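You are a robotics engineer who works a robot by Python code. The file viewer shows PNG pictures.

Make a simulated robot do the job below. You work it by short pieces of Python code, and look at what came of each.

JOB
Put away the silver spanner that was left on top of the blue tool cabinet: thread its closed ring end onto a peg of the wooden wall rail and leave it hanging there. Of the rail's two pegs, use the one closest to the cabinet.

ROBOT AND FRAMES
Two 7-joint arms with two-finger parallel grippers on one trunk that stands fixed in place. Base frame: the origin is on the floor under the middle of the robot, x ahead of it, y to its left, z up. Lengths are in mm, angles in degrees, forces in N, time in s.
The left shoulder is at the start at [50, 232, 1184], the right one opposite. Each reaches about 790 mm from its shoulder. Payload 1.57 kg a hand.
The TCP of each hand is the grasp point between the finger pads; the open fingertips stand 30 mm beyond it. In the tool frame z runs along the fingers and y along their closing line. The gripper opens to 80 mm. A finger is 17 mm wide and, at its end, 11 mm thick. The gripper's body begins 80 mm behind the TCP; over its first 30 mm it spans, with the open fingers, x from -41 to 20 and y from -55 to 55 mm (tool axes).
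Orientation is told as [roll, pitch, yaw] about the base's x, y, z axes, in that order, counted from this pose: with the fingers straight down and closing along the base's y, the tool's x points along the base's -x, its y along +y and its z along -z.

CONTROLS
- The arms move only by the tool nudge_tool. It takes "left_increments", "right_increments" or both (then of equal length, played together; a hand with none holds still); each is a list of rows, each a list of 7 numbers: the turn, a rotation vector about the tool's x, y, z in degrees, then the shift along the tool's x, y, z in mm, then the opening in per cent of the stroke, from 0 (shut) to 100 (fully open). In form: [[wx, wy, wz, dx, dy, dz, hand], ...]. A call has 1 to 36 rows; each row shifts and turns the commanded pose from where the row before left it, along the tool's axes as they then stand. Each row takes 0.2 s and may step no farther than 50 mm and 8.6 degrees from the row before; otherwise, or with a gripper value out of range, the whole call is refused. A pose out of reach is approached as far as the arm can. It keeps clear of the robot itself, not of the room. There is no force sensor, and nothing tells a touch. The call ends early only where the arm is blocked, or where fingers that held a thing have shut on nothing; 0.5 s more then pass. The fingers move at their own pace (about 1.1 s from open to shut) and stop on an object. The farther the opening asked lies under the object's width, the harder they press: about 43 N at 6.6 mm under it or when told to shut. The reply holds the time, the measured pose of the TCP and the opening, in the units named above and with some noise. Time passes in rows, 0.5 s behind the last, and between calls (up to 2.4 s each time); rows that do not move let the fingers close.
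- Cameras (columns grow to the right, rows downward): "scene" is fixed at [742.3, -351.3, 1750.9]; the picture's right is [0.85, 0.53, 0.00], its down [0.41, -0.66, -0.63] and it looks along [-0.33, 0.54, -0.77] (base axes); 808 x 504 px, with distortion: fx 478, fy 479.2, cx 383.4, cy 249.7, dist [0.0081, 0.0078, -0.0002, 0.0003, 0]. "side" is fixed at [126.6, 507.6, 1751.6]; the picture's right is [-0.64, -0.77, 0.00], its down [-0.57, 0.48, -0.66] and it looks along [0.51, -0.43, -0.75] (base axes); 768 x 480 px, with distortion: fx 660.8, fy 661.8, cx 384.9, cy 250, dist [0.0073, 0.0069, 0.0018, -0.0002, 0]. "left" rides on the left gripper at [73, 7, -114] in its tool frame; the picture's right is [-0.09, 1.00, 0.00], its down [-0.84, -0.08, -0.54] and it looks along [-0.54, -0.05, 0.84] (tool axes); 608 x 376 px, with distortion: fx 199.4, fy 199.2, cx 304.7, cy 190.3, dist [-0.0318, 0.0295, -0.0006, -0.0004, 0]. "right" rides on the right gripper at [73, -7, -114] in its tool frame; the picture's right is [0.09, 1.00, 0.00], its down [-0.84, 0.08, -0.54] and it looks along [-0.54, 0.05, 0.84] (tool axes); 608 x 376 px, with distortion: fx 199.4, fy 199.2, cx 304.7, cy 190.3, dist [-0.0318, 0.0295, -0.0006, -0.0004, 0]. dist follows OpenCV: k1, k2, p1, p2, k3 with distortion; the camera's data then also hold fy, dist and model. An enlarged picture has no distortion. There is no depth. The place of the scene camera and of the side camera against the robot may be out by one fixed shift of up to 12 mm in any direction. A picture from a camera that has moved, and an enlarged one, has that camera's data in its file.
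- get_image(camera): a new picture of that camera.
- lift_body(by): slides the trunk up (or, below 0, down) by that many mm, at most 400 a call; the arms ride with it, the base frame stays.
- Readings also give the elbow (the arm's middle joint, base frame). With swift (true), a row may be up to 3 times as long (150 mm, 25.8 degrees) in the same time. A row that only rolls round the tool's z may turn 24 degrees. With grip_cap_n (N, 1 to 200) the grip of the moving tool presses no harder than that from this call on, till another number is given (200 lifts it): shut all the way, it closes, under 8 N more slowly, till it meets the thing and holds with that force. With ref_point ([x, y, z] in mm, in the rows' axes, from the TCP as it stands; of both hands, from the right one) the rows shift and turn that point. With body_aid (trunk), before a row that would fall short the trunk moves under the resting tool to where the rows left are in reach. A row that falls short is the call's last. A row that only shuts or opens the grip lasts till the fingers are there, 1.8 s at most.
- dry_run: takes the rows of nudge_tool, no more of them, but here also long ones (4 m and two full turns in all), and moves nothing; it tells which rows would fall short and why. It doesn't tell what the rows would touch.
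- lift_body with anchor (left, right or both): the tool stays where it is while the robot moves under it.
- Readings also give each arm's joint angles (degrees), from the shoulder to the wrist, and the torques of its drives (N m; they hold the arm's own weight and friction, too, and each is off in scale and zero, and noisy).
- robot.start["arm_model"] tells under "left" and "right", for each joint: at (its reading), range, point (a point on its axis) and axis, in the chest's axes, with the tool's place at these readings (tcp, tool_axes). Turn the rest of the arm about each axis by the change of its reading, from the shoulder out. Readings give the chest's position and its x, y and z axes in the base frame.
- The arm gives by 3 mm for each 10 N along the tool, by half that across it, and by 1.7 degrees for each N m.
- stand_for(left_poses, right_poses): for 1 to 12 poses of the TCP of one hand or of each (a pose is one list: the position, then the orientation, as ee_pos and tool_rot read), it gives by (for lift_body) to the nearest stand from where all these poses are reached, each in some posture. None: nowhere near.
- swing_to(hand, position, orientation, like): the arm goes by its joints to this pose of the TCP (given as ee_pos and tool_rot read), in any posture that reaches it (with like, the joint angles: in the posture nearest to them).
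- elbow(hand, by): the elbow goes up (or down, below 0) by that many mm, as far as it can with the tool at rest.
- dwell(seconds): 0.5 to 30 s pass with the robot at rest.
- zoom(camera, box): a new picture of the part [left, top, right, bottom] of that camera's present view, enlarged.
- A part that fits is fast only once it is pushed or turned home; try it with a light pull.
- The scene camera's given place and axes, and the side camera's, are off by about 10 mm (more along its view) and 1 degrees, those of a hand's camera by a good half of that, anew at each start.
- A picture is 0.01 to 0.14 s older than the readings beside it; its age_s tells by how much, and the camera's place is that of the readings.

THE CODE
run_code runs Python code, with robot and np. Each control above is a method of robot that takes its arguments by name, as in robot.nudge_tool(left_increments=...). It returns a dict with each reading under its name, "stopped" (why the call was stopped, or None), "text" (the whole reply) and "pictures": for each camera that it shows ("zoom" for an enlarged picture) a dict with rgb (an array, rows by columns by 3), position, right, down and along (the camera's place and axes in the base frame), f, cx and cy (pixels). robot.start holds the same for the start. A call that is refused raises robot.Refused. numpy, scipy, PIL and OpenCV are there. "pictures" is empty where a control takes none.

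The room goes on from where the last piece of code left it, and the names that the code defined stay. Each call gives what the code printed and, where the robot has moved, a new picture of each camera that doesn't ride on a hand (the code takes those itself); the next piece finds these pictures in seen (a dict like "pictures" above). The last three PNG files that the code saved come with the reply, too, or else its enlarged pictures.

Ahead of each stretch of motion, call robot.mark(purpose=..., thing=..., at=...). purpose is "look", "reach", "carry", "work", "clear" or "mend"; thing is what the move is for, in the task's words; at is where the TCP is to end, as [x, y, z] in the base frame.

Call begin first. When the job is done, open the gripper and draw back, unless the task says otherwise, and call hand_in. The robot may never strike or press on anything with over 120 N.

Request:
begin()

```text
The code runs in /workdir/runs/start0.
clock: 0.0
left_ee_pos: [192.0, 211.1, 1311.1]
left_tool_rot: [0.0, -0.1, 0.1]
left_finger_gap: 80.1
left_joint angles: [-0.3, 133.9, 61.6, 109.4, -22.0, 111.3, -118.9]
left_joint torques: [2.62, 4.1, 2.03, -3.93, 0.01, 0.02, -0.04]
left_elbow: [62.9, 431.3, 1399.8]
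right_ee_pos: [284.2, 10.2, 1294.1]
right_tool_rot: [0.2, 0.0, 0.1]
right_finger_gap: 79.9
right_joint angles: [128.1, 5.8, -68.8, 81.7, -52.0, 115.2, -87.8]
right_joint torques: [9.5, 2.56, 3.55, -1.76, 0.3, -0.03, -0.04]
right_elbow: [274.8, -239.9, 1372.9]
trunk travel left (down, up): [-352.0, 91.0]
chest position: [-0.1, 0.0, 1183.3]
chest axes: [[1.0, 0.0, 0.0], [0.0, 1.0, 0.0], [0.0, 0.0, 1.0]]
at 0 s; pictures: scene, side
```

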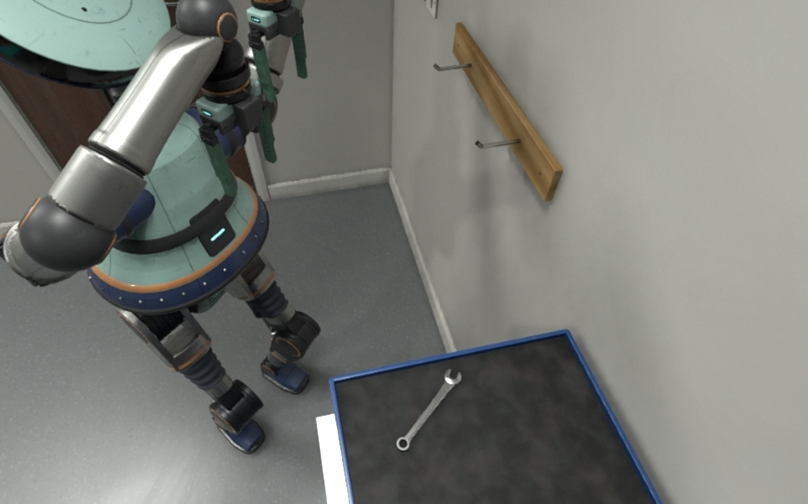

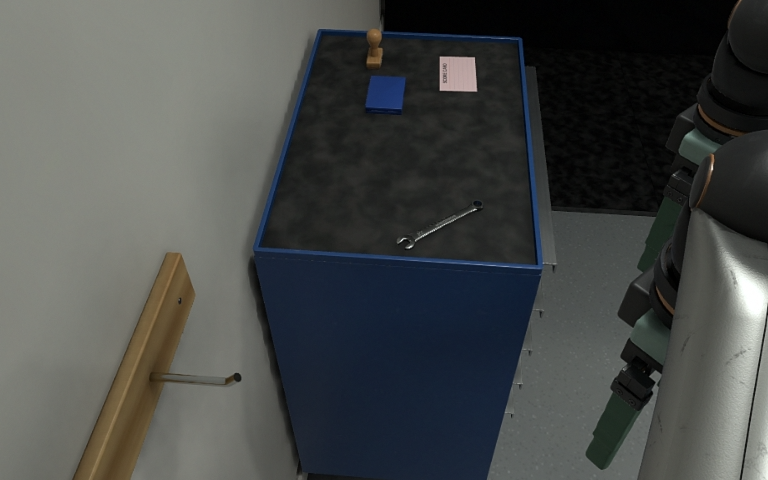

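```python
import json
from PIL import Image
print(robot.start.keys())
for k,v in robot.start.items():
    if k not in('pictures','text'): print(k,v)
for c,p in robot.start['pictures'].items():
    print(c,{k:v for k,v in p.items() if k!='rgb'})
pl=robot.get_image(camera='left');pr=robot.get_image(camera='right')
for r in(pl,pr):
    for c,p in r['pictures'].items():
        print(c,{k:v for k,v in p.items() if k!='rgb'})
        Image.fromarray(p['rgb']).resize((1216,752),Image.LANCZOS).save(c+'.png')
```

```text
dict_keys(['stopped', 'text', 'clock', 'left_ee_pos', 'left_tool_rot', 'left_finger_gap', 'left_joint angles', 'left_joint torques', 'left_elbow', 'right_ee_pos', 'right_tool_rot', 'right_finger_gap', 'right_joint angles', 'right_joint torques', 'right_elbow', 'trunk travel left (down, up)', 'chest position', 'chest axes', 'pictures', 'arm_model'])
stopped None
clock 0.0
left_ee_pos [192.0, 211.1, 1311.1]
left_tool_rot [0.0, -0.1, 0.1]
left_finger_gap 80.1
left_joint angles [-0.3, 133.9, 61.6, 109.4, -22.0, 111.3, -118.9]
left_joint torques [2.62, 4.1, 2.03, -3.93, 0.01, 0.02, -0.04]
left_elbow [62.9, 431.3, 1399.8]
right_ee_pos [284.2, 10.2, 1294.1]
right_tool_rot [0.2, 0.0, 0.1]
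right_finger_gap 79.9
right_joint angles [128.1, 5.8, -68.8, 81.7, -52.0, 115.2, -87.8]
right_joint torques [9.5, 2.56, 3.55, -1.76, 0.3, -0.03, -0.04]
right_elbow [274.8, -239.9, 1372.9]
trunk travel left (down, up) [-352.0, 91.0]
chest position [-0.1, 0.0, 1183.3]
chest axes [[1.0, 0.0, 0.0], [0.0, 1.0, 0.0], [0.0, 0.0, 1.0]]
arm_model {'left': {'at': [-0.31, 133.93, 61.57, 109.44, -21.98, 111.28, -118.92], 'range': [[-66.0, 170.0], [-23.0, 147.0], [-147.0, 147.0], [2.0, 144.0], [-164.0, 164.0], [-115.0, 115.0], [-172.0, 172.0]], 'point': [[50.0, 167.7, 0.0], [50.0, 232.1, 0.0], [50.3, 295.7, 61.3], [60.7, 432.0, 216.9], [105.1, 367.2, 267.4], [192.5, 209.2, 337.9], [192.5, 209.2, 282.9]], 'axis': [[0.0, -1.0, 0.0], [1.0, 0.0, -0.0053], [-0.0037, -0.7202, -0.6937], [0.8775, 0.3303, -0.3476], [-0.4509, 0.815, -0.3639], [0.8748, 0.4845, 0.001], [-0.0014, 0.0004, 1.0]], 'slides': [False, False, False, False, False, False, False], 'tcp': [192.7, 209.2, 127.9], 'tool_axes': [[-1.0, -0.0009, -0.0014], [-0.0009, 1.0, -0.0004], [0.0014, -0.0004, -1.0]]}, 'right': {'at': [128.06, 5.77, -68.8, 81.69, -51.99, 115.16, -87.82], 'range': [[-66.0, 170.0], [-23.0, 147.0], [-147.0, 147.0], [2.0, 144.0], [-164.0, 164.0], [-115.0, 115.0], [-172.0, 172.0]], 'point': [[50.0, -167.7, 0.0], [50.0, -232.1, 0.0], [119.2, -241.0, 54.2], [277.7, -243.1, 187.5], [290.5, -165.4, 237.6], [283.8, 9.6, 320.5], [283.9, 9.8, 265.5]], 'axis': [[0.0, -1.0, 0.0], [0.6165, 0.0, -0.7873], [0.7834, -0.1005, 0.6134], [-0.6034, -0.3599, 0.7116], [-0.0345, 0.9033, 0.4276], [-0.9993, -0.0377, -0.001], [0.0009, 0.0027, -1.0]], 'slides': [False, False, False, False, False, False, False], 'tcp': [284.0, 10.2, 110.5], 'tool_axes': [[-1.0, 0.0004, -0.0009], [0.0004, 1.0, 0.0027], [0.0009, 0.0027, -1.0]]}}
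scene {'position': array([ 742.3, -351.3, 1750.9]), 'right': array([0.8497, 0.5273, 0.    ]), 'down': array([ 0.4074, -0.6565, -0.6348]), 'along': array([-0.3347,  0.5394, -0.7727]), 'f': 478.0, 'cx': 383.4, 'cy': 249.7, 'fy': 479.2, 'dist': array([ 0.0081,  0.0078, -0.0002,  0.0003,  0.    ]), 'model': 'radial', 'age_s': 0.023}
right {'position': array([ 211.4,    3.2, 1407.5]), 'right': array([-0.0929,  0.9957,  0.003 ]), 'down': array([0.8368, 0.0765, 0.5422]), 'along': array([ 0.5396,  0.0529, -0.8403]), 'f': 199.4, 'cx': 304.7, 'cy': 190.3, 'fy': 199.2, 'dist': array([-0.0318,  0.0295, -0.0006, -0.0004,  0.    ]), 'model': 'radial', 'age_s': 0.027}
left {'position': array([ 119.5,  215.8, 1425.9]), 'right': array([9.160e-02, 9.958e-01, 2.000e-04]), 'down': array([ 0.8363, -0.077 ,  0.5428]), 'along': array([ 0.5405, -0.0495, -0.8399]), 'f': 199.4, 'cx': 304.7, 'cy': 190.3, 'fy': 199.2, 'dist': array([-0.0318,  0.0295, -0.0006, -0.0004,  0.    ]), 'model': 'radial', 'age_s': 0.038}
side {'position': array([ 126.6,  507.6, 1751.6]), 'right': array([-0.6424, -0.7663,  0.    ]), 'down': array([-0.5729,  0.4803, -0.6642]), 'along': array([ 0.509 , -0.4267, -0.7476]), 'f': 660.8, 'cx': 384.9, 'cy': 250.0, 'fy': 661.8, 'dist': array([ 0.0073,  0.0069,  0.0018, -0.0002,  0.    ]), 'model': 'radial', 'age_s': 0.053}
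left {'position': array([ 119.5,  215.8, 1425.9]), 'right': array([9.160e-02, 9.958e-01, 2.000e-04]), 'down': array([ 0.8363, -0.077 ,  0.5428]), 'along': array([ 0.5405, -0.0495, -0.8399]), 'f': 199.4, 'cx': 304.7, 'cy': 190.3, 'fy': 199.2, 'dist': array([-0.0318,  0.0295, -0.0006, -0.0004,  0.    ]), 'model': 'radial', 'age_s': 0.038}
right {'position': array([ 211.4,    3.2, 1407.5]), 'right': array([-0.0929,  0.9957,  0.003 ]), 'down': array([0.8368, 0.0765, 0.5422]), 'along': array([ 0.5396,  0.0529, -0.8403]), 'f': 199.4, 'cx': 304.7, 'cy': 190.3, 'fy': 199.2, 'dist': array([-0.0318,  0.0295, -0.0006, -0.0004,  0.    ]), 'model': 'radial', 'age_s': 0.027}
at 0 s; pictures: left.png, right.png
```

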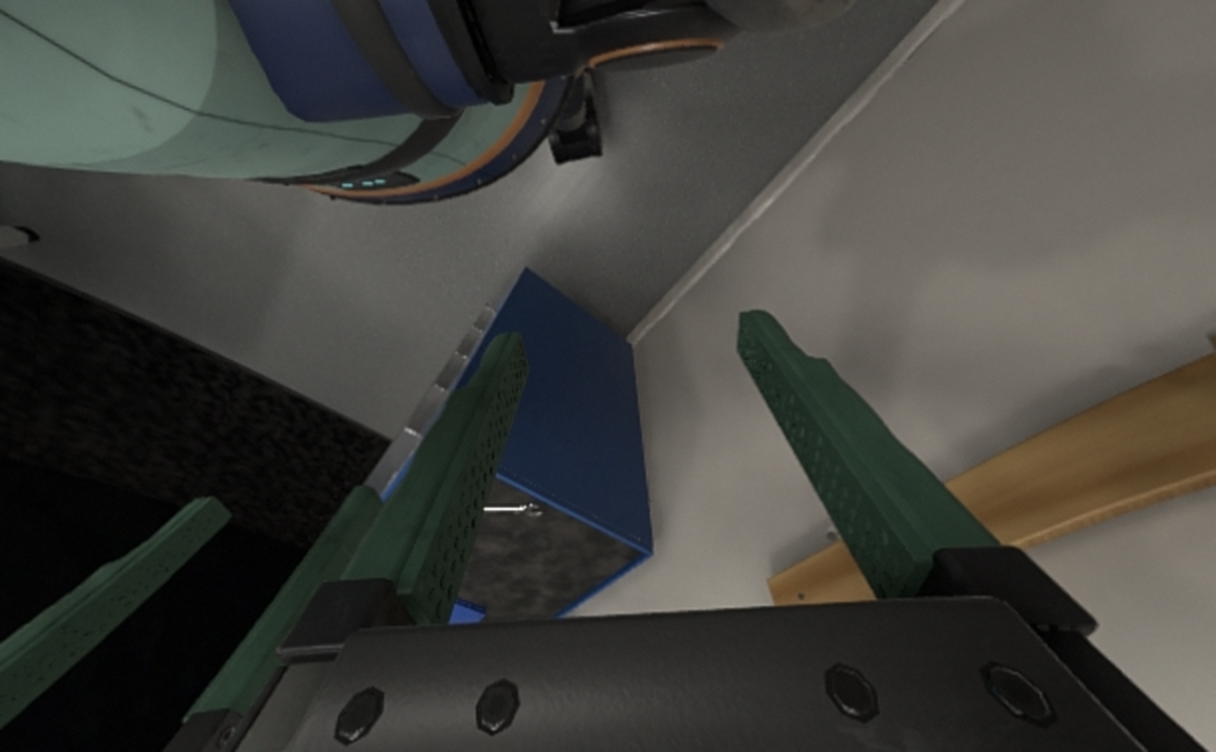

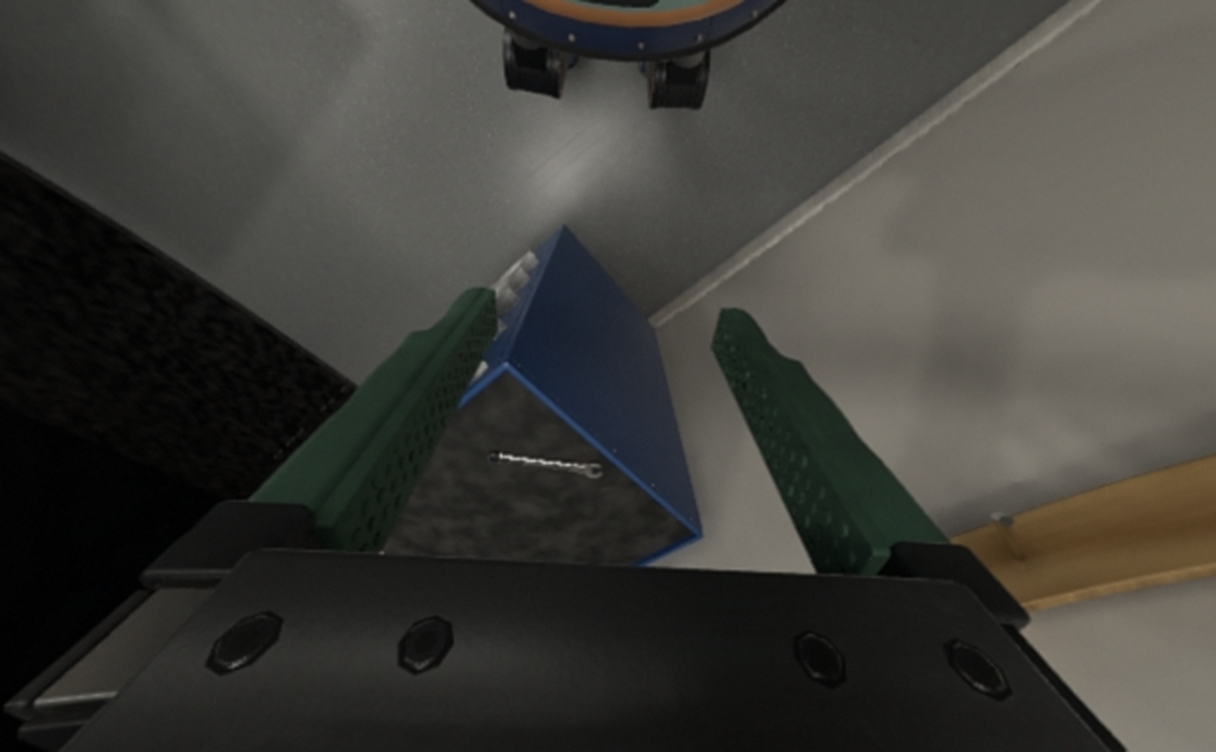

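```python
Z={}
def zoom(name,cam,box):
    r=robot.zoom(camera=cam,box=box)
    p=r['pictures']['zoom']; Z[name]=p
    Image.fromarray(p['rgb']).save(name+'.png')
    print(name,p['rgb'].shape,{k:v for k,v in p.items() if k!='rgb'})
    return p
zoom('sp_scene','scene',[375,360,485,460])
zoom('sp_side','side',[385,185,495,265])
zoom('sp_right','right',[230,205,320,260])
```

```text
sp_scene (507, 808, 3) {'position': array([ 742.3, -351.3, 1750.9]), 'right': array([0.8497, 0.5273, 0.    ]), 'down': array([ 0.4074, -0.6565, -0.6348]), 'along': array([-0.3347,  0.5394, -0.7727]), 'f': 2434.1, 'cx': 167.0, 'cy': -559.8, 'age_s': 0.023}
sp_side (480, 768, 3) {'position': array([ 126.6,  507.6, 1751.6]), 'right': array([-0.6424, -0.7663,  0.    ]), 'down': array([-0.5729,  0.4803, -0.6642]), 'along': array([ 0.509 , -0.4267, -0.7476]), 'f': 3966.8, 'cx': 53.0, 'cy': 389.8, 'age_s': 0.053}
sp_right (378, 608, 3) {'position': array([ 211.4,    3.2, 1407.5]), 'right': array([-0.0929,  0.9957,  0.003 ]), 'down': array([0.8368, 0.0765, 0.5422]), 'along': array([ 0.5396,  0.0529, -0.8403]), 'f': 1339.0, 'cx': 504.8, 'cy': -96.8, 'age_s': 0.027}
at 0 s; pictures: sp_scene.png, sp_side.png, sp_right.png
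```

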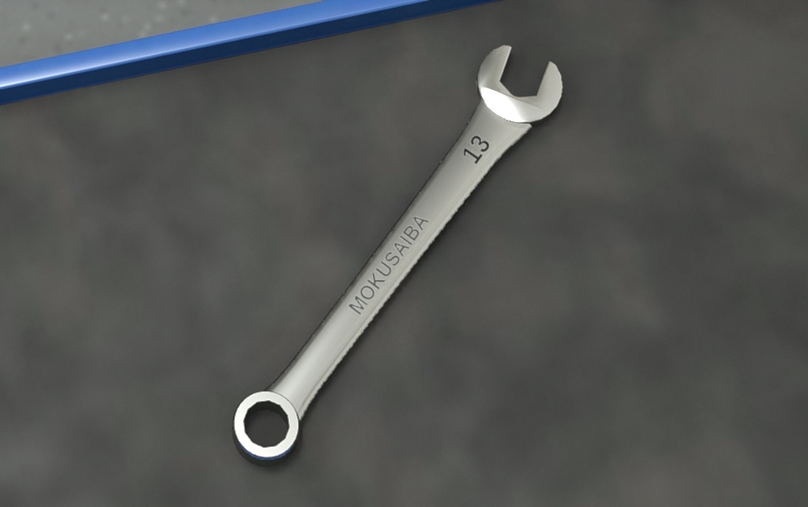

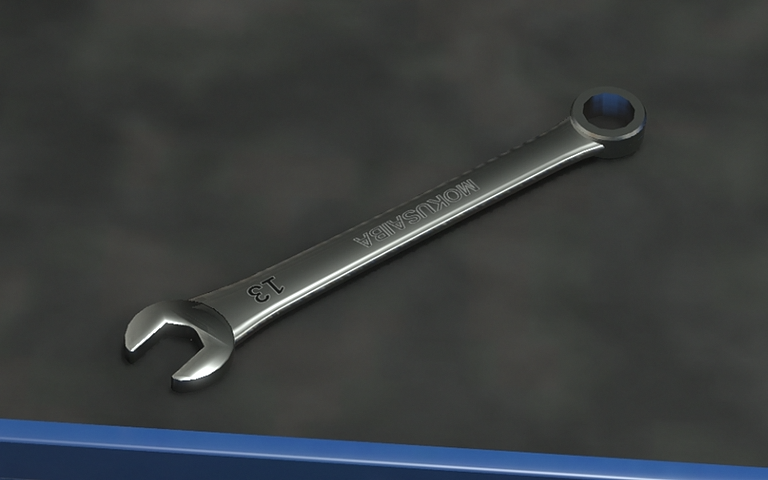

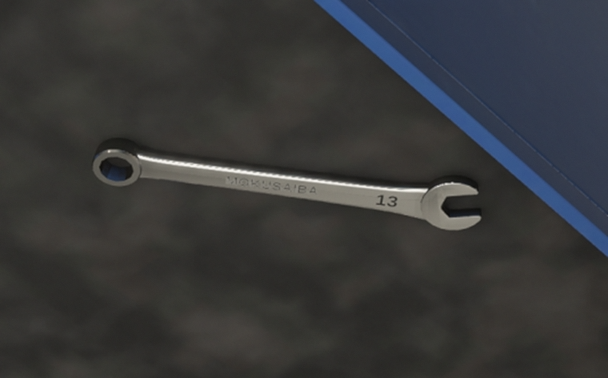

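```python
zoom('pg_scene','scene',[460,115,540,175])
zoom('pg_side','side',[140,340,260,420])
zoom('rail_scene','scene',[410,10,600,210])
```

```text
pg_scene (507, 808, 3) {'position': array([ 742.3, -351.3, 1750.9]), 'right': array([0.8497, 0.5273, 0.    ]), 'down': array([ 0.4074, -0.6565, -0.6348]), 'along': array([-0.3347,  0.5394, -0.7727]), 'f': 4054.5, 'cx': -583.8, 'cy': 1137.8, 'age_s': 0.023}
pg_side (480, 768, 3) {'position': array([ 126.6,  507.6, 1751.6]), 'right': array([-0.6424, -0.7663,  0.    ]), 'down': array([-0.5729,  0.4803, -0.6642]), 'along': array([ 0.509 , -0.4267, -0.7476]), 'f': 3971.0, 'cx': 1492.7, 'cy': -537.7, 'age_s': 0.053}
rail_scene (507, 808, 3) {'position': array([ 742.3, -351.3, 1750.9]), 'right': array([0.8497, 0.5273, 0.    ]), 'down': array([ 0.4074, -0.6565, -0.6348]), 'along': array([-0.3347,  0.5394, -0.7727]), 'f': 1217.5, 'cx': 95.0, 'cy': 607.2, 'age_s': 0.023}
at 0 s; pictures: pg_scene.png, pg_side.png, rail_scene.png
```

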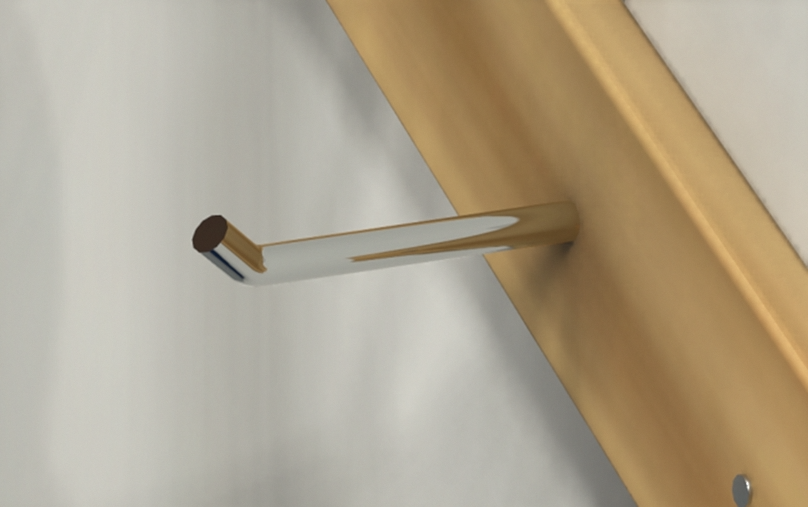

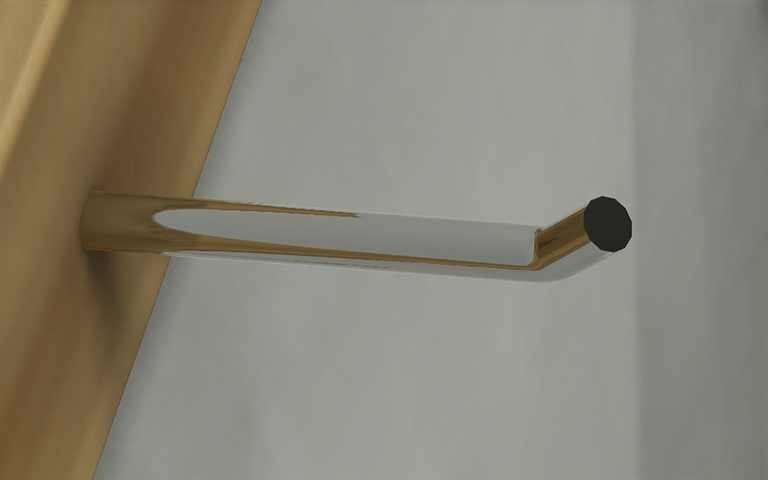

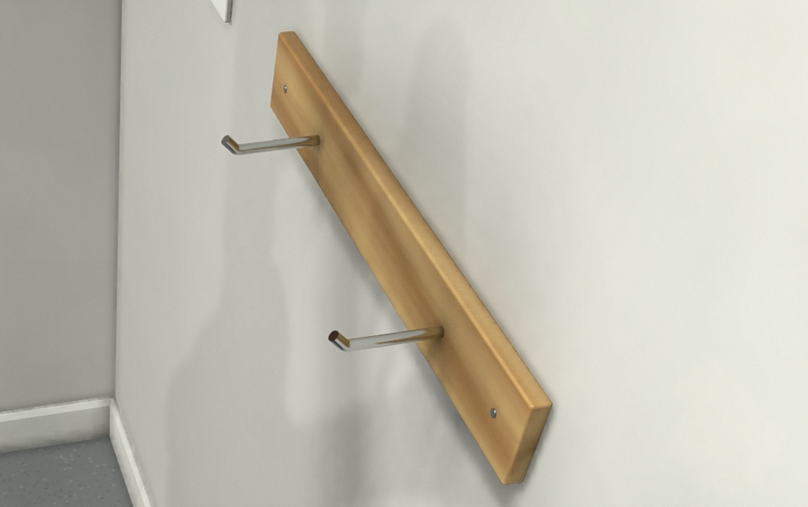

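```python
import cv2
from scipy.spatial.transform import Rotation as Rot
from scipy.optimize import least_squares
np.set_printoptions(precision=2,suppress=True,linewidth=160)
def camR(p):
    R=np.stack([p['right'],p['down'],p['along']],1).astype(float)
    u,s,vt=np.linalg.svd(R); return u@vt
def ray(p,uv):
    if 'dist' in p:
        K=np.array([[p['f'],0,p['cx']],[0,p['fy'],p['cy']],[0,0,1.]])
        xy=cv2.undistortPoints(np.array([[uv]],float),K,np.array(p['dist']))[0,0]
    else:
        xy=[(uv[0]-p['cx'])/p['f'],(uv[1]-p['cy'])/p['f']]
    d=camR(p)@np.array([xy[0],xy[1],1.]); return np.array(p['position'],float),d/np.linalg.norm(d)
def proj(p,X):
    q=camR(p).T@(np.array(X,float)-p['position'])
    x,y=q[0]/q[2],q[1]/q[2]
    if 'dist' in p:
        k1,k2,p1,p2,k3=p['dist'];r2=x*x+y*y;g=1+k1*r2+k2*r2*r2
        x,y=x*g+2*p1*x*y+p2*(r2+2*x*x),y*g+p1*(r2+2*y*y)+2*p2*x*y
        return np.array([p['cx']+p['f']*x,p['cy']+p['fy']*y])
    return np.array([p['cx']+p['f']*x,p['cy']+p['f']*y])
def tri(obs):
    A=np.zeros((3,3));b=np.zeros(3);rs=[ray(p,uv) for p,uv in obs]
    for o,d in rs:
        M=np.eye(3)-np.outer(d,d);A+=M;b+=M@o
    X=np.linalg.solve(A,b)
    return X,np.array([np.linalg.norm(np.cross(X-o,d)) for o,d in rs])
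print('ring',tri([(Z['sp_scene'],(266,423)),(Z['sp_side'],(608,111))]))
print('ring',tri([(Z['sp_scene'],(266,423)),(Z['sp_side'],(608,111)),(Z['sp_right'],(116,168))]))
print('throat',tri([(Z['sp_scene'],(515,97)),(Z['sp_side'],(192,325))]))
print('throat',tri([(Z['sp_scene'],(515,97)),(Z['sp_side'],(192,325)),(Z['sp_right'],(440,207))]))
print('tip',tri([(Z['pg_scene'],(209.5,233.5)),(Z['pg_side'],(607.5,224))]))
print('bend',tri([(Z['pg_scene'],(254,265)),(Z['pg_side'],(541,254))]))
print('root',tri([(Z['pg_scene'],(570,221)),(Z['pg_side'],(92,220))]))
zoom('pg_right','right',[475,245,535,290])
zoom('pg_left','left',[375,250,455,310])
zoom('rail_side','side',[60,235,300,480])
```

```text
ring (array([ 639.38, -126.41,  968.92]), array([0.21, 0.21]))
ring (array([ 640.32, -126.58,  972.65]), array([1.19, 3.2 , 3.45]))
throat (array([656.49,  13.95, 963.67]), array([0.43, 0.43]))
throat (array([657.13,  14.87, 967.12]), array([2.64, 2.21, 3.81]))
tip (array([ 497.  ,  395.6 , 1153.65]), array([0.21, 0.21]))
bend (array([ 506.27,  405.32, 1141.93]), array([0.52, 0.52]))
root (array([ 563.3 ,  462.02, 1140.86]), array([0.74, 0.74]))
pg_right (378, 608, 3) {'position': array([ 211.4,    3.2, 1407.5]), 'right': array([-0.09,  1.  ,  0.  ]), 'down': array([0.84, 0.08, 0.54]), 'along': array([ 0.54,  0.05, -0.84]), 'f': 1637.4, 'cx': -1333.9, 'cy': -446.2, 'age_s': 0.027}
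pg_left (378, 608, 3) {'position': array([ 119.5,  215.8, 1425.9]), 'right': array([0.09, 1.  , 0.  ]), 'down': array([ 0.84, -0.08,  0.54]), 'along': array([ 0.54, -0.05, -0.84]), 'f': 1235.6, 'cx': -385.1, 'cy': -372.7, 'age_s': 0.038}
rail_side (480, 768, 3) {'position': array([ 126.6,  507.6, 1751.6]), 'right': array([-0.64, -0.77,  0.  ]), 'down': array([-0.57,  0.48, -0.66]), 'along': array([ 0.51, -0.43, -0.75]), 'f': 1298.8, 'cx': 785.7, 'cy': 29.9, 'age_s': 0.053}
at 0 s; pictures: pg_right.png, pg_left.png, rail_side.png
```

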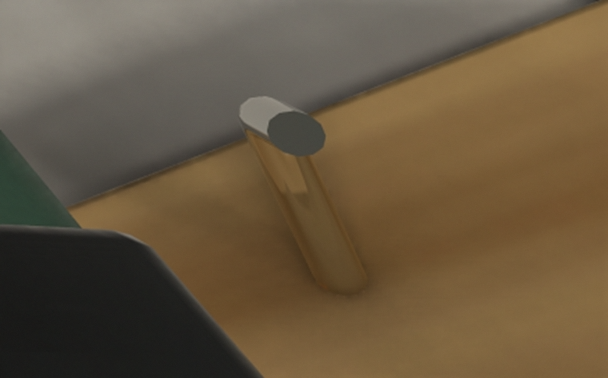

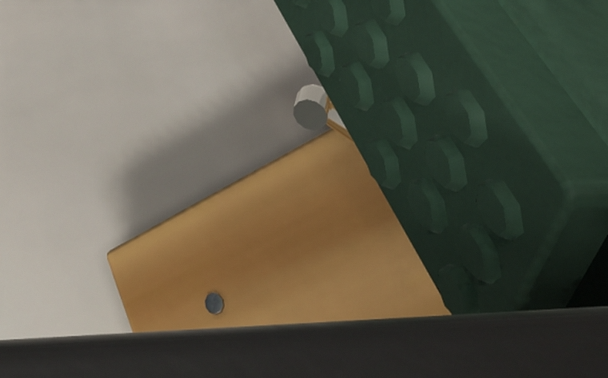

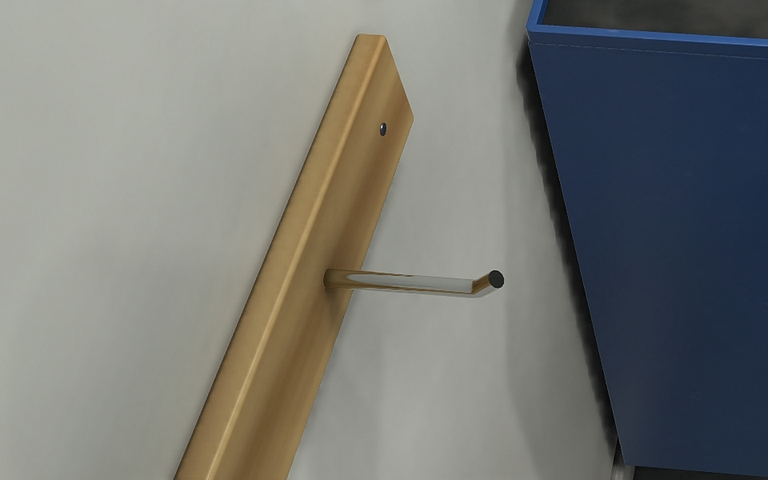

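```python
zoom('f_scene','scene',[200,40,330,210])
zoom('fl_side','side',[560,390,660,480])
zoom('fr_side','side',[610,195,710,285])
```

```text
f_scene (507, 808, 3) {'position': array([ 742.3, -351.3, 1750.9]), 'right': array([0.85, 0.53, 0.  ]), 'down': array([ 0.41, -0.66, -0.63]), 'along': array([-0.33,  0.54, -0.77]), 'f': 1430.9, 'cx': 757.9, 'cy': 624.7, 'age_s': 0.023}
fl_side (480, 768, 3) {'position': array([ 126.6,  507.6, 1751.6]), 'right': array([-0.64, -0.77,  0.  ]), 'down': array([-0.57,  0.48, -0.66]), 'along': array([ 0.51, -0.43, -0.75]), 'f': 3538.8, 'cx': -818.3, 'cy': -745.3, 'age_s': 0.053}
fr_side (480, 768, 3) {'position': array([ 126.6,  507.6, 1751.6]), 'right': array([-0.64, -0.77,  0.  ]), 'down': array([-0.57,  0.48, -0.66]), 'along': array([ 0.51, -0.43, -0.75]), 'f': 3529.0, 'cx': -1083.3, 'cy': 294.2, 'age_s': 0.053}
at 0 s; pictures: f_scene.png, fl_side.png, fr_side.png
```

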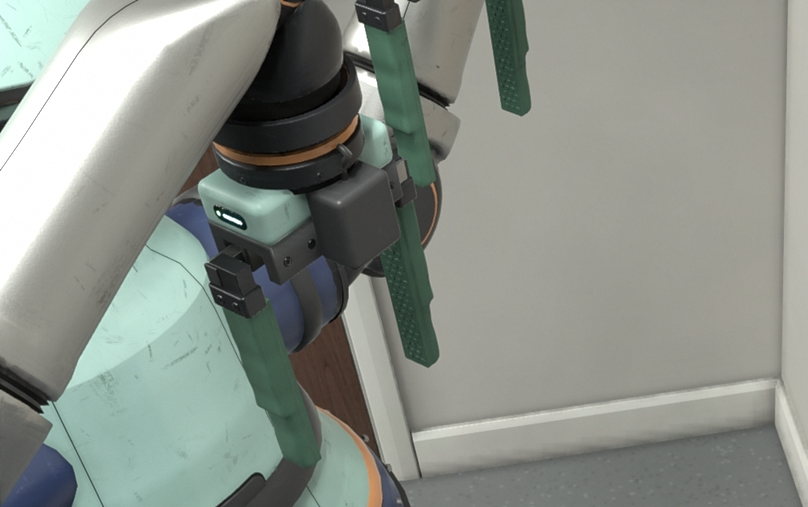

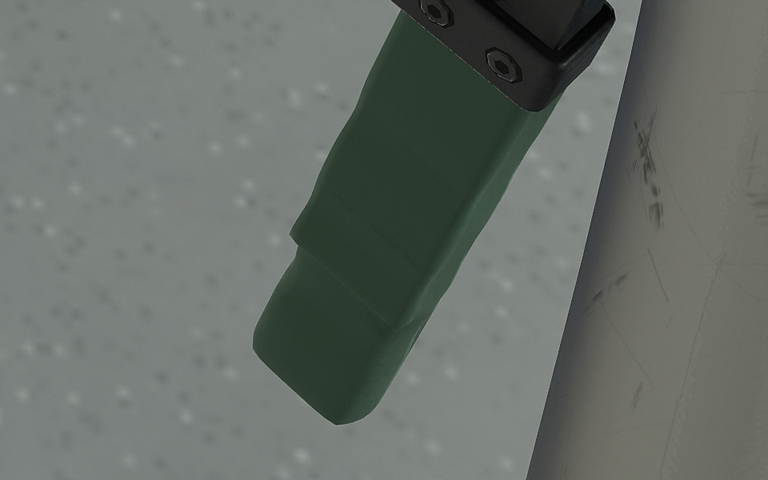

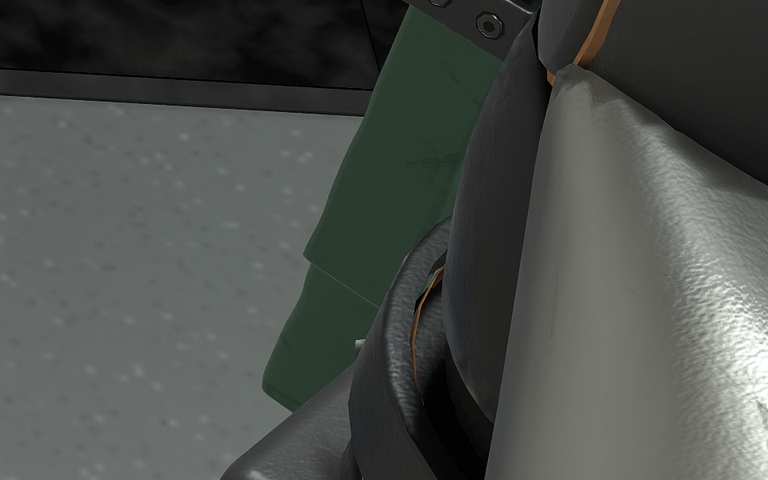

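```python
zoom('f1_right','right',[195,135,295,197])
zoom('f2_right','right',[330,145,430,207])
zoom('fr_scene','scene',[195,120,305,205])
```

```text
f1_right (378, 608, 3) {'position': array([ 211.4,    3.2, 1407.5]), 'right': array([-0.09,  1.  ,  0.  ]), 'down': array([0.84, 0.08, 0.54]), 'along': array([ 0.54,  0.05, -0.84]), 'f': 1202.6, 'cx': 666.2, 'cy': 336.2, 'age_s': 0.027}
f2_right (378, 608, 3) {'position': array([ 211.4,    3.2, 1407.5]), 'right': array([-0.09,  1.  ,  0.  ]), 'down': array([0.84, 0.08, 0.54]), 'along': array([ 0.54,  0.05, -0.84]), 'f': 1199.0, 'cx': -152.4, 'cy': 275.3, 'age_s': 0.027}
fr_scene (507, 808, 3) {'position': array([ 742.3, -351.3, 1750.9]), 'right': array([0.85, 0.53, 0.  ]), 'down': array([ 0.41, -0.66, -0.63]), 'along': array([-0.33,  0.54, -0.77]), 'f': 2858.9, 'cx': 1201.0, 'cy': 772.8, 'age_s': 0.023}
at 0 s; pictures: f1_right.png, f2_right.png, fr_scene.png
```

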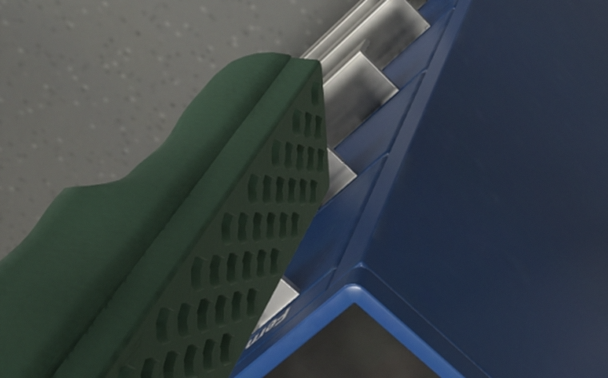

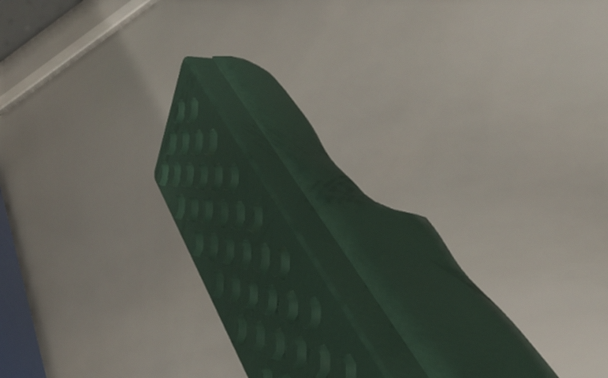

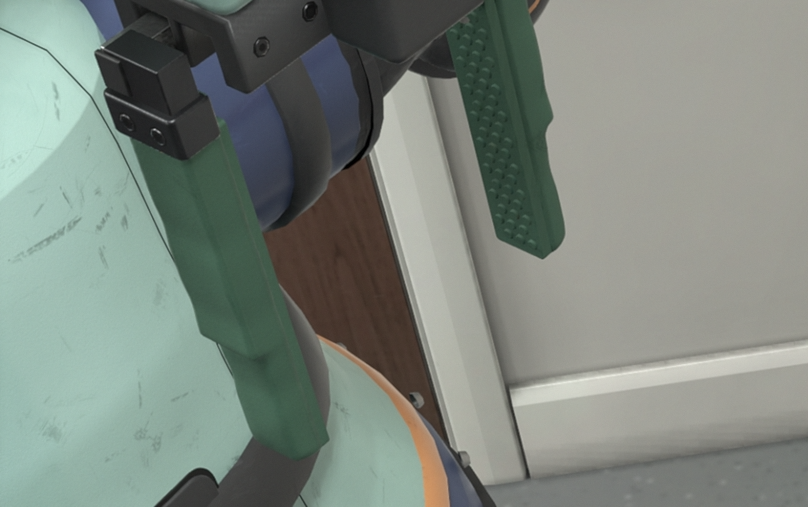

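```python
R0=np.diag([-1.,1,-1])
def rpy2R(r): return Rot.from_euler('xyz',r,degrees=True).as_matrix()@R0
def R2rpy(R): return Rot.from_matrix(R@R0.T).as_euler('xyz',degrees=True)
S0=robot.start
def pose(s,h): return np.array(s[h+'_ee_pos'],float),rpy2R(s[h+'_tool_rot'])
for h,names in(('right',['f1_right','f2_right','fr_scene','fr_side']),('left',['f_scene','fl_side'])):
    P,R=pose(S0,h)
    for n in names:
        print(h,n,[(x,y,proj(Z[n],P+R@[x,y,30])) for x in(-8.5,8.5) for y in(-40,40)])
# reach
def graspR(u,a,b):
    # tool x toward ring (u), lean a toward ring side (wrist), lean b toward robot
    n=np.array([0,0,1.]);u=u/np.linalg.norm(u)
    R=np.stack([u,np.cross(-n,u),-n],1)
    w=np.cross(u,n)
    Rb=Rot.from_rotvec(np.cross(n,w)*np.radians(b)).as_matrix()
    Ra=Rot.from_rotvec(np.cross(n,u)*np.radians(a)).as_matrix()
    return Rb@Ra@R
u=np.array([-17,-141,0.])
for h in('right','left'):
  for a in(-45,-30,-15,0,15,30,45):
    out=[]
    for b in(0,5,10,15,20,25,30):
        R=graspR(u,a,b);P=np.array([648,-55,962])-R[:,2]*30
        r=robot.stand_for(**{h+'_poses':[list(P)+list(R2rpy(R))]})
        out.append(r.get('by'))
    print(h,a,out)
print(r)
```

```text
right f1_right [(-8.5, -40, array([365.3 , 245.71])), (-8.5, 40, array([947.1 , 292.22])), (8.5, -40, array([359.46, 128.91])), (8.5, 40, array([975.3 , 181.04]))]
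right f2_right [(-8.5, -40, array([-452.4 ,  185.08])), (-8.5, 40, array([127.66, 231.45])), (8.5, -40, array([-458.22,   68.63])), (8.5, 40, array([155.77, 120.6 ]))]
right fr_scene [(-8.5, -40, array([333.83, 424.97])), (-8.5, 40, array([545.8 , 242.14])), (8.5, -40, array([282.23, 399.79])), (8.5, 40, array([495.56, 219.79]))]
right fr_side [(-8.5, -40, array([503.28, 141.46])), (-8.5, 40, array([252.59, 343.27])), (8.5, -40, array([581.41, 190.73])), (8.5, 40, array([331.55, 397.96]))]
left f_scene [(-8.5, -40, array([437.79, 164.9 ])), (-8.5, 40, array([522.94, 101.2 ])), (8.5, -40, array([415.11, 156.2 ])), (8.5, 40, array([500.82,  93.35]))]
left fl_side [(-8.5, -40, array([578.1 , -25.07])), (-8.5, 40, array([239.52, 297.5 ])), (8.5, -40, array([674.91,  52.53])), (8.5, 40, array([337.14, 386.19]))]
right -45 [None, None, None, None, None, None, None]
right -30 [None, None, None, None, None, None, None]
right -15 [None, None, None, None, None, None, None]
right 0 [None, None, None, None, 0.0, 0.0, 0.0]
right 15 [None, None, None, 0.0, 0.0, 0.0, 0.0]
right 30 [None, None, 0.0, 0.0, 0.0, 0.0, 0.0]
right 45 [None, None, 0.0, 0.0, 0.0, 0.0, -100.0]
left -45 [None, None, None, None, None, None, 0.0]
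left -30 [None, None, None, None, None, 0.0, 0.0]
left -15 [None, None, None, None, None, 0.0, 0.0]
left 0 [None, None, None, None, None, None, 0.0]
left 15 [None, None, None, None, None, None, None]
left 30 [None, None, None, None, None, None, None]
left 45 [None, None, None, None, None, None, None]
{'stopped': None, 'text': 'by: None', 'by': None, 'pictures': {}}
at 0 s; pictures: scene, side
```

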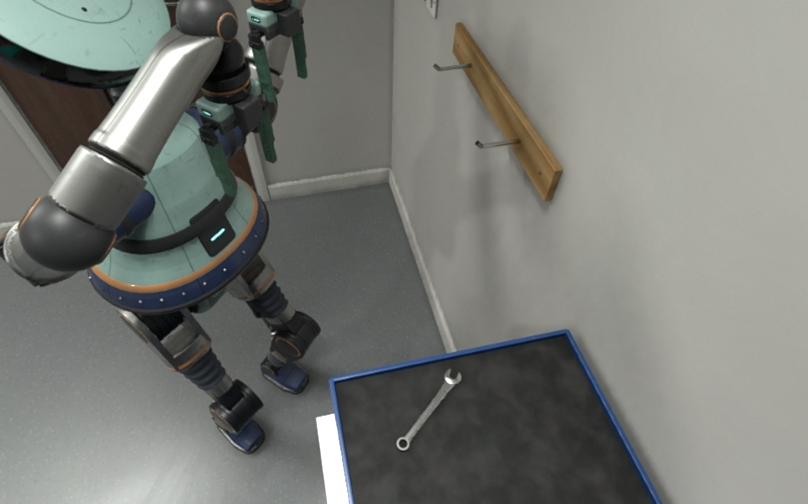

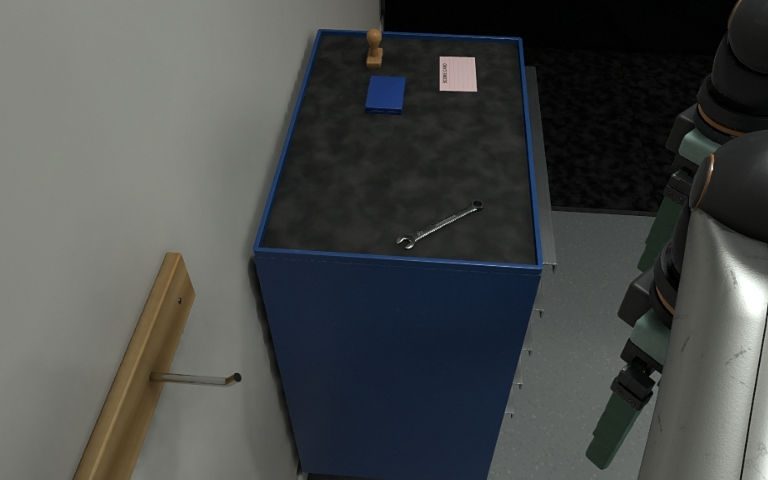

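```python
def zc(name,cam,c,w=None,save=False):
    W,H={'scene':(808,504),'side':(768,480),'left':(608,376),'right':(608,376)}[cam]
    if w is None: w=W/8
    h=w*H/W
    l=min(max(c[0]-w/2,0),W-w);t=min(max(c[1]-h/2,0),H-h)
    r=robot.zoom(camera=cam,box=[int(l),int(t),int(l+w),int(t+h)])
    p=r['pictures']['zoom'];p['cam']=cam;Z[name]=p
    if save: Image.fromarray(p['rgb']).save(name+'.png')
    return p
from PIL import ImageDraw
def mont(names,fn,cols=2,cw=808,ch=508):
    rows=(len(names)+cols-1)//cols
    im=Image.new('RGB',(cw*cols,ch*rows))
    for i,n in enumerate(names):
        t=Image.fromarray(Z[n]['rgb']);d=ImageDraw.Draw(t);d.text((5,5),n,fill=(255,255,0))
        im.paste(t,((i%cols)*cw,(i//cols)*ch))
    im.save(fn)
zc('c1_scene','scene',(331,379),save=True);zc('c1_side','side',(541,267),save=True);zc('c1_right','right',(253,182),save=True)
```

```text
at 0 s; pictures: c1_scene.png, c1_side.png, c1_right.png
```

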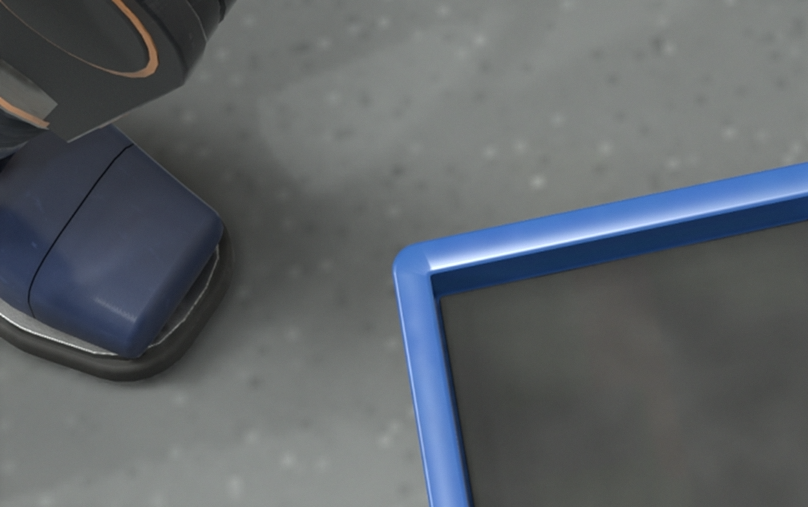

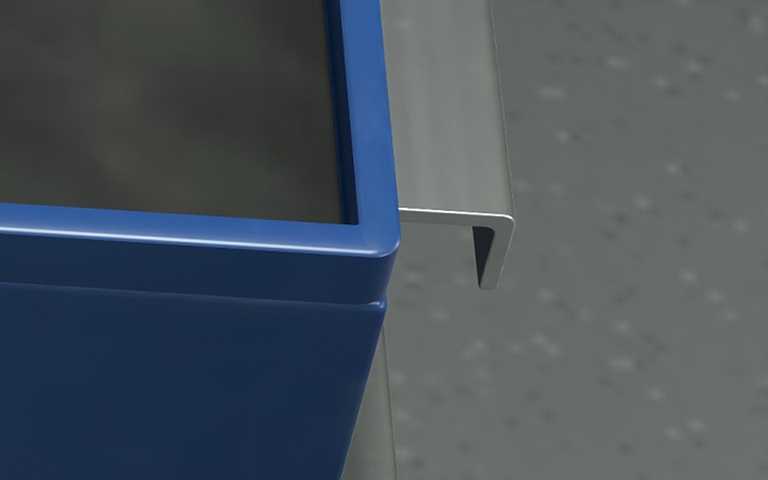

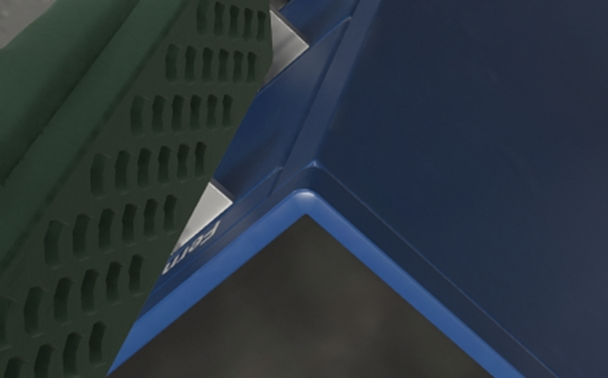

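```python
zc('c2_scene','scene',(569,331),save=True);zc('c2_side','side',(255,249),save=True);zc('c2_right','right',(350,268),save=True)
```

```text
at 0 s; pictures: c2_scene.png, c2_side.png, c2_right.png
```

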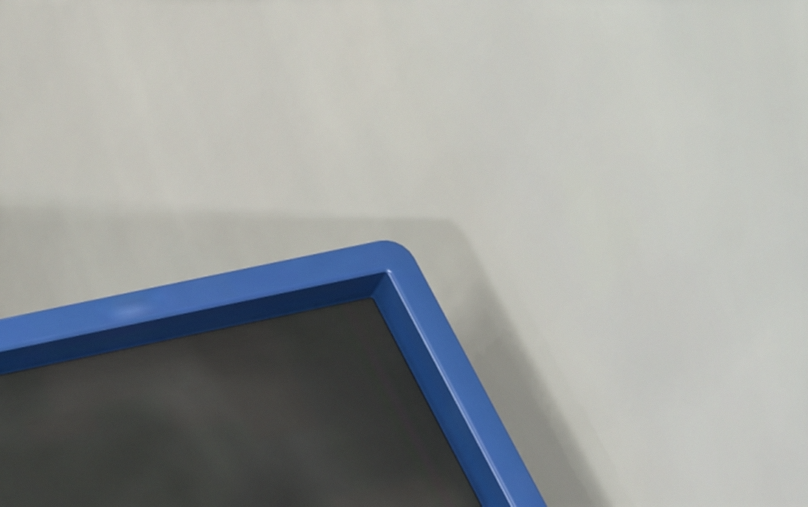

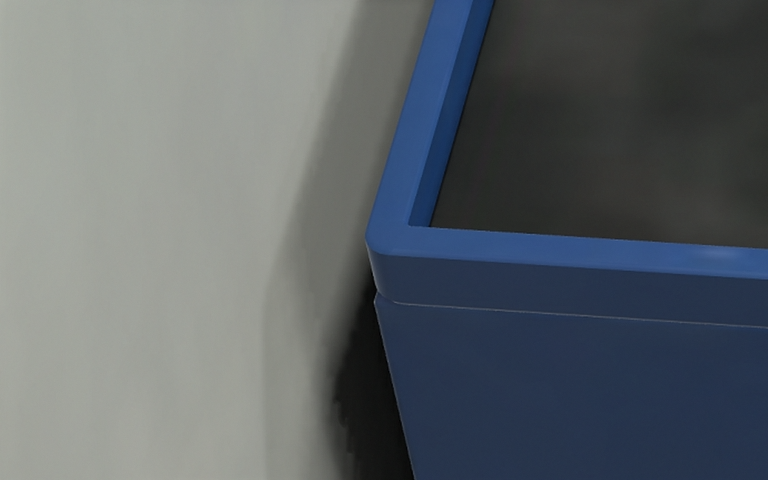

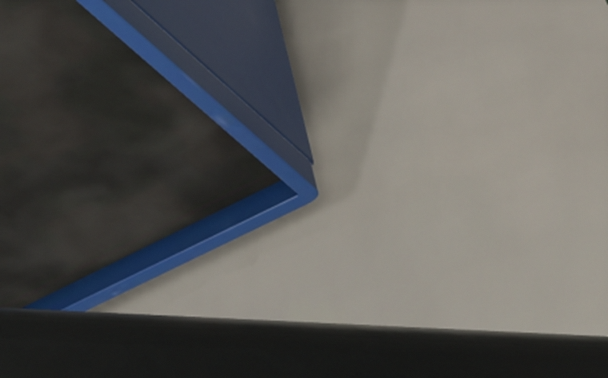

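```python
zc('c2_left','left',(290,262),w=100,save=True);zc('f1_left','left',(255,180),save=True);zc('f2_left','left',(378,168),save=True)
```

```text
at 0 s; pictures: c2_left.png, f1_left.png, f2_left.png
```

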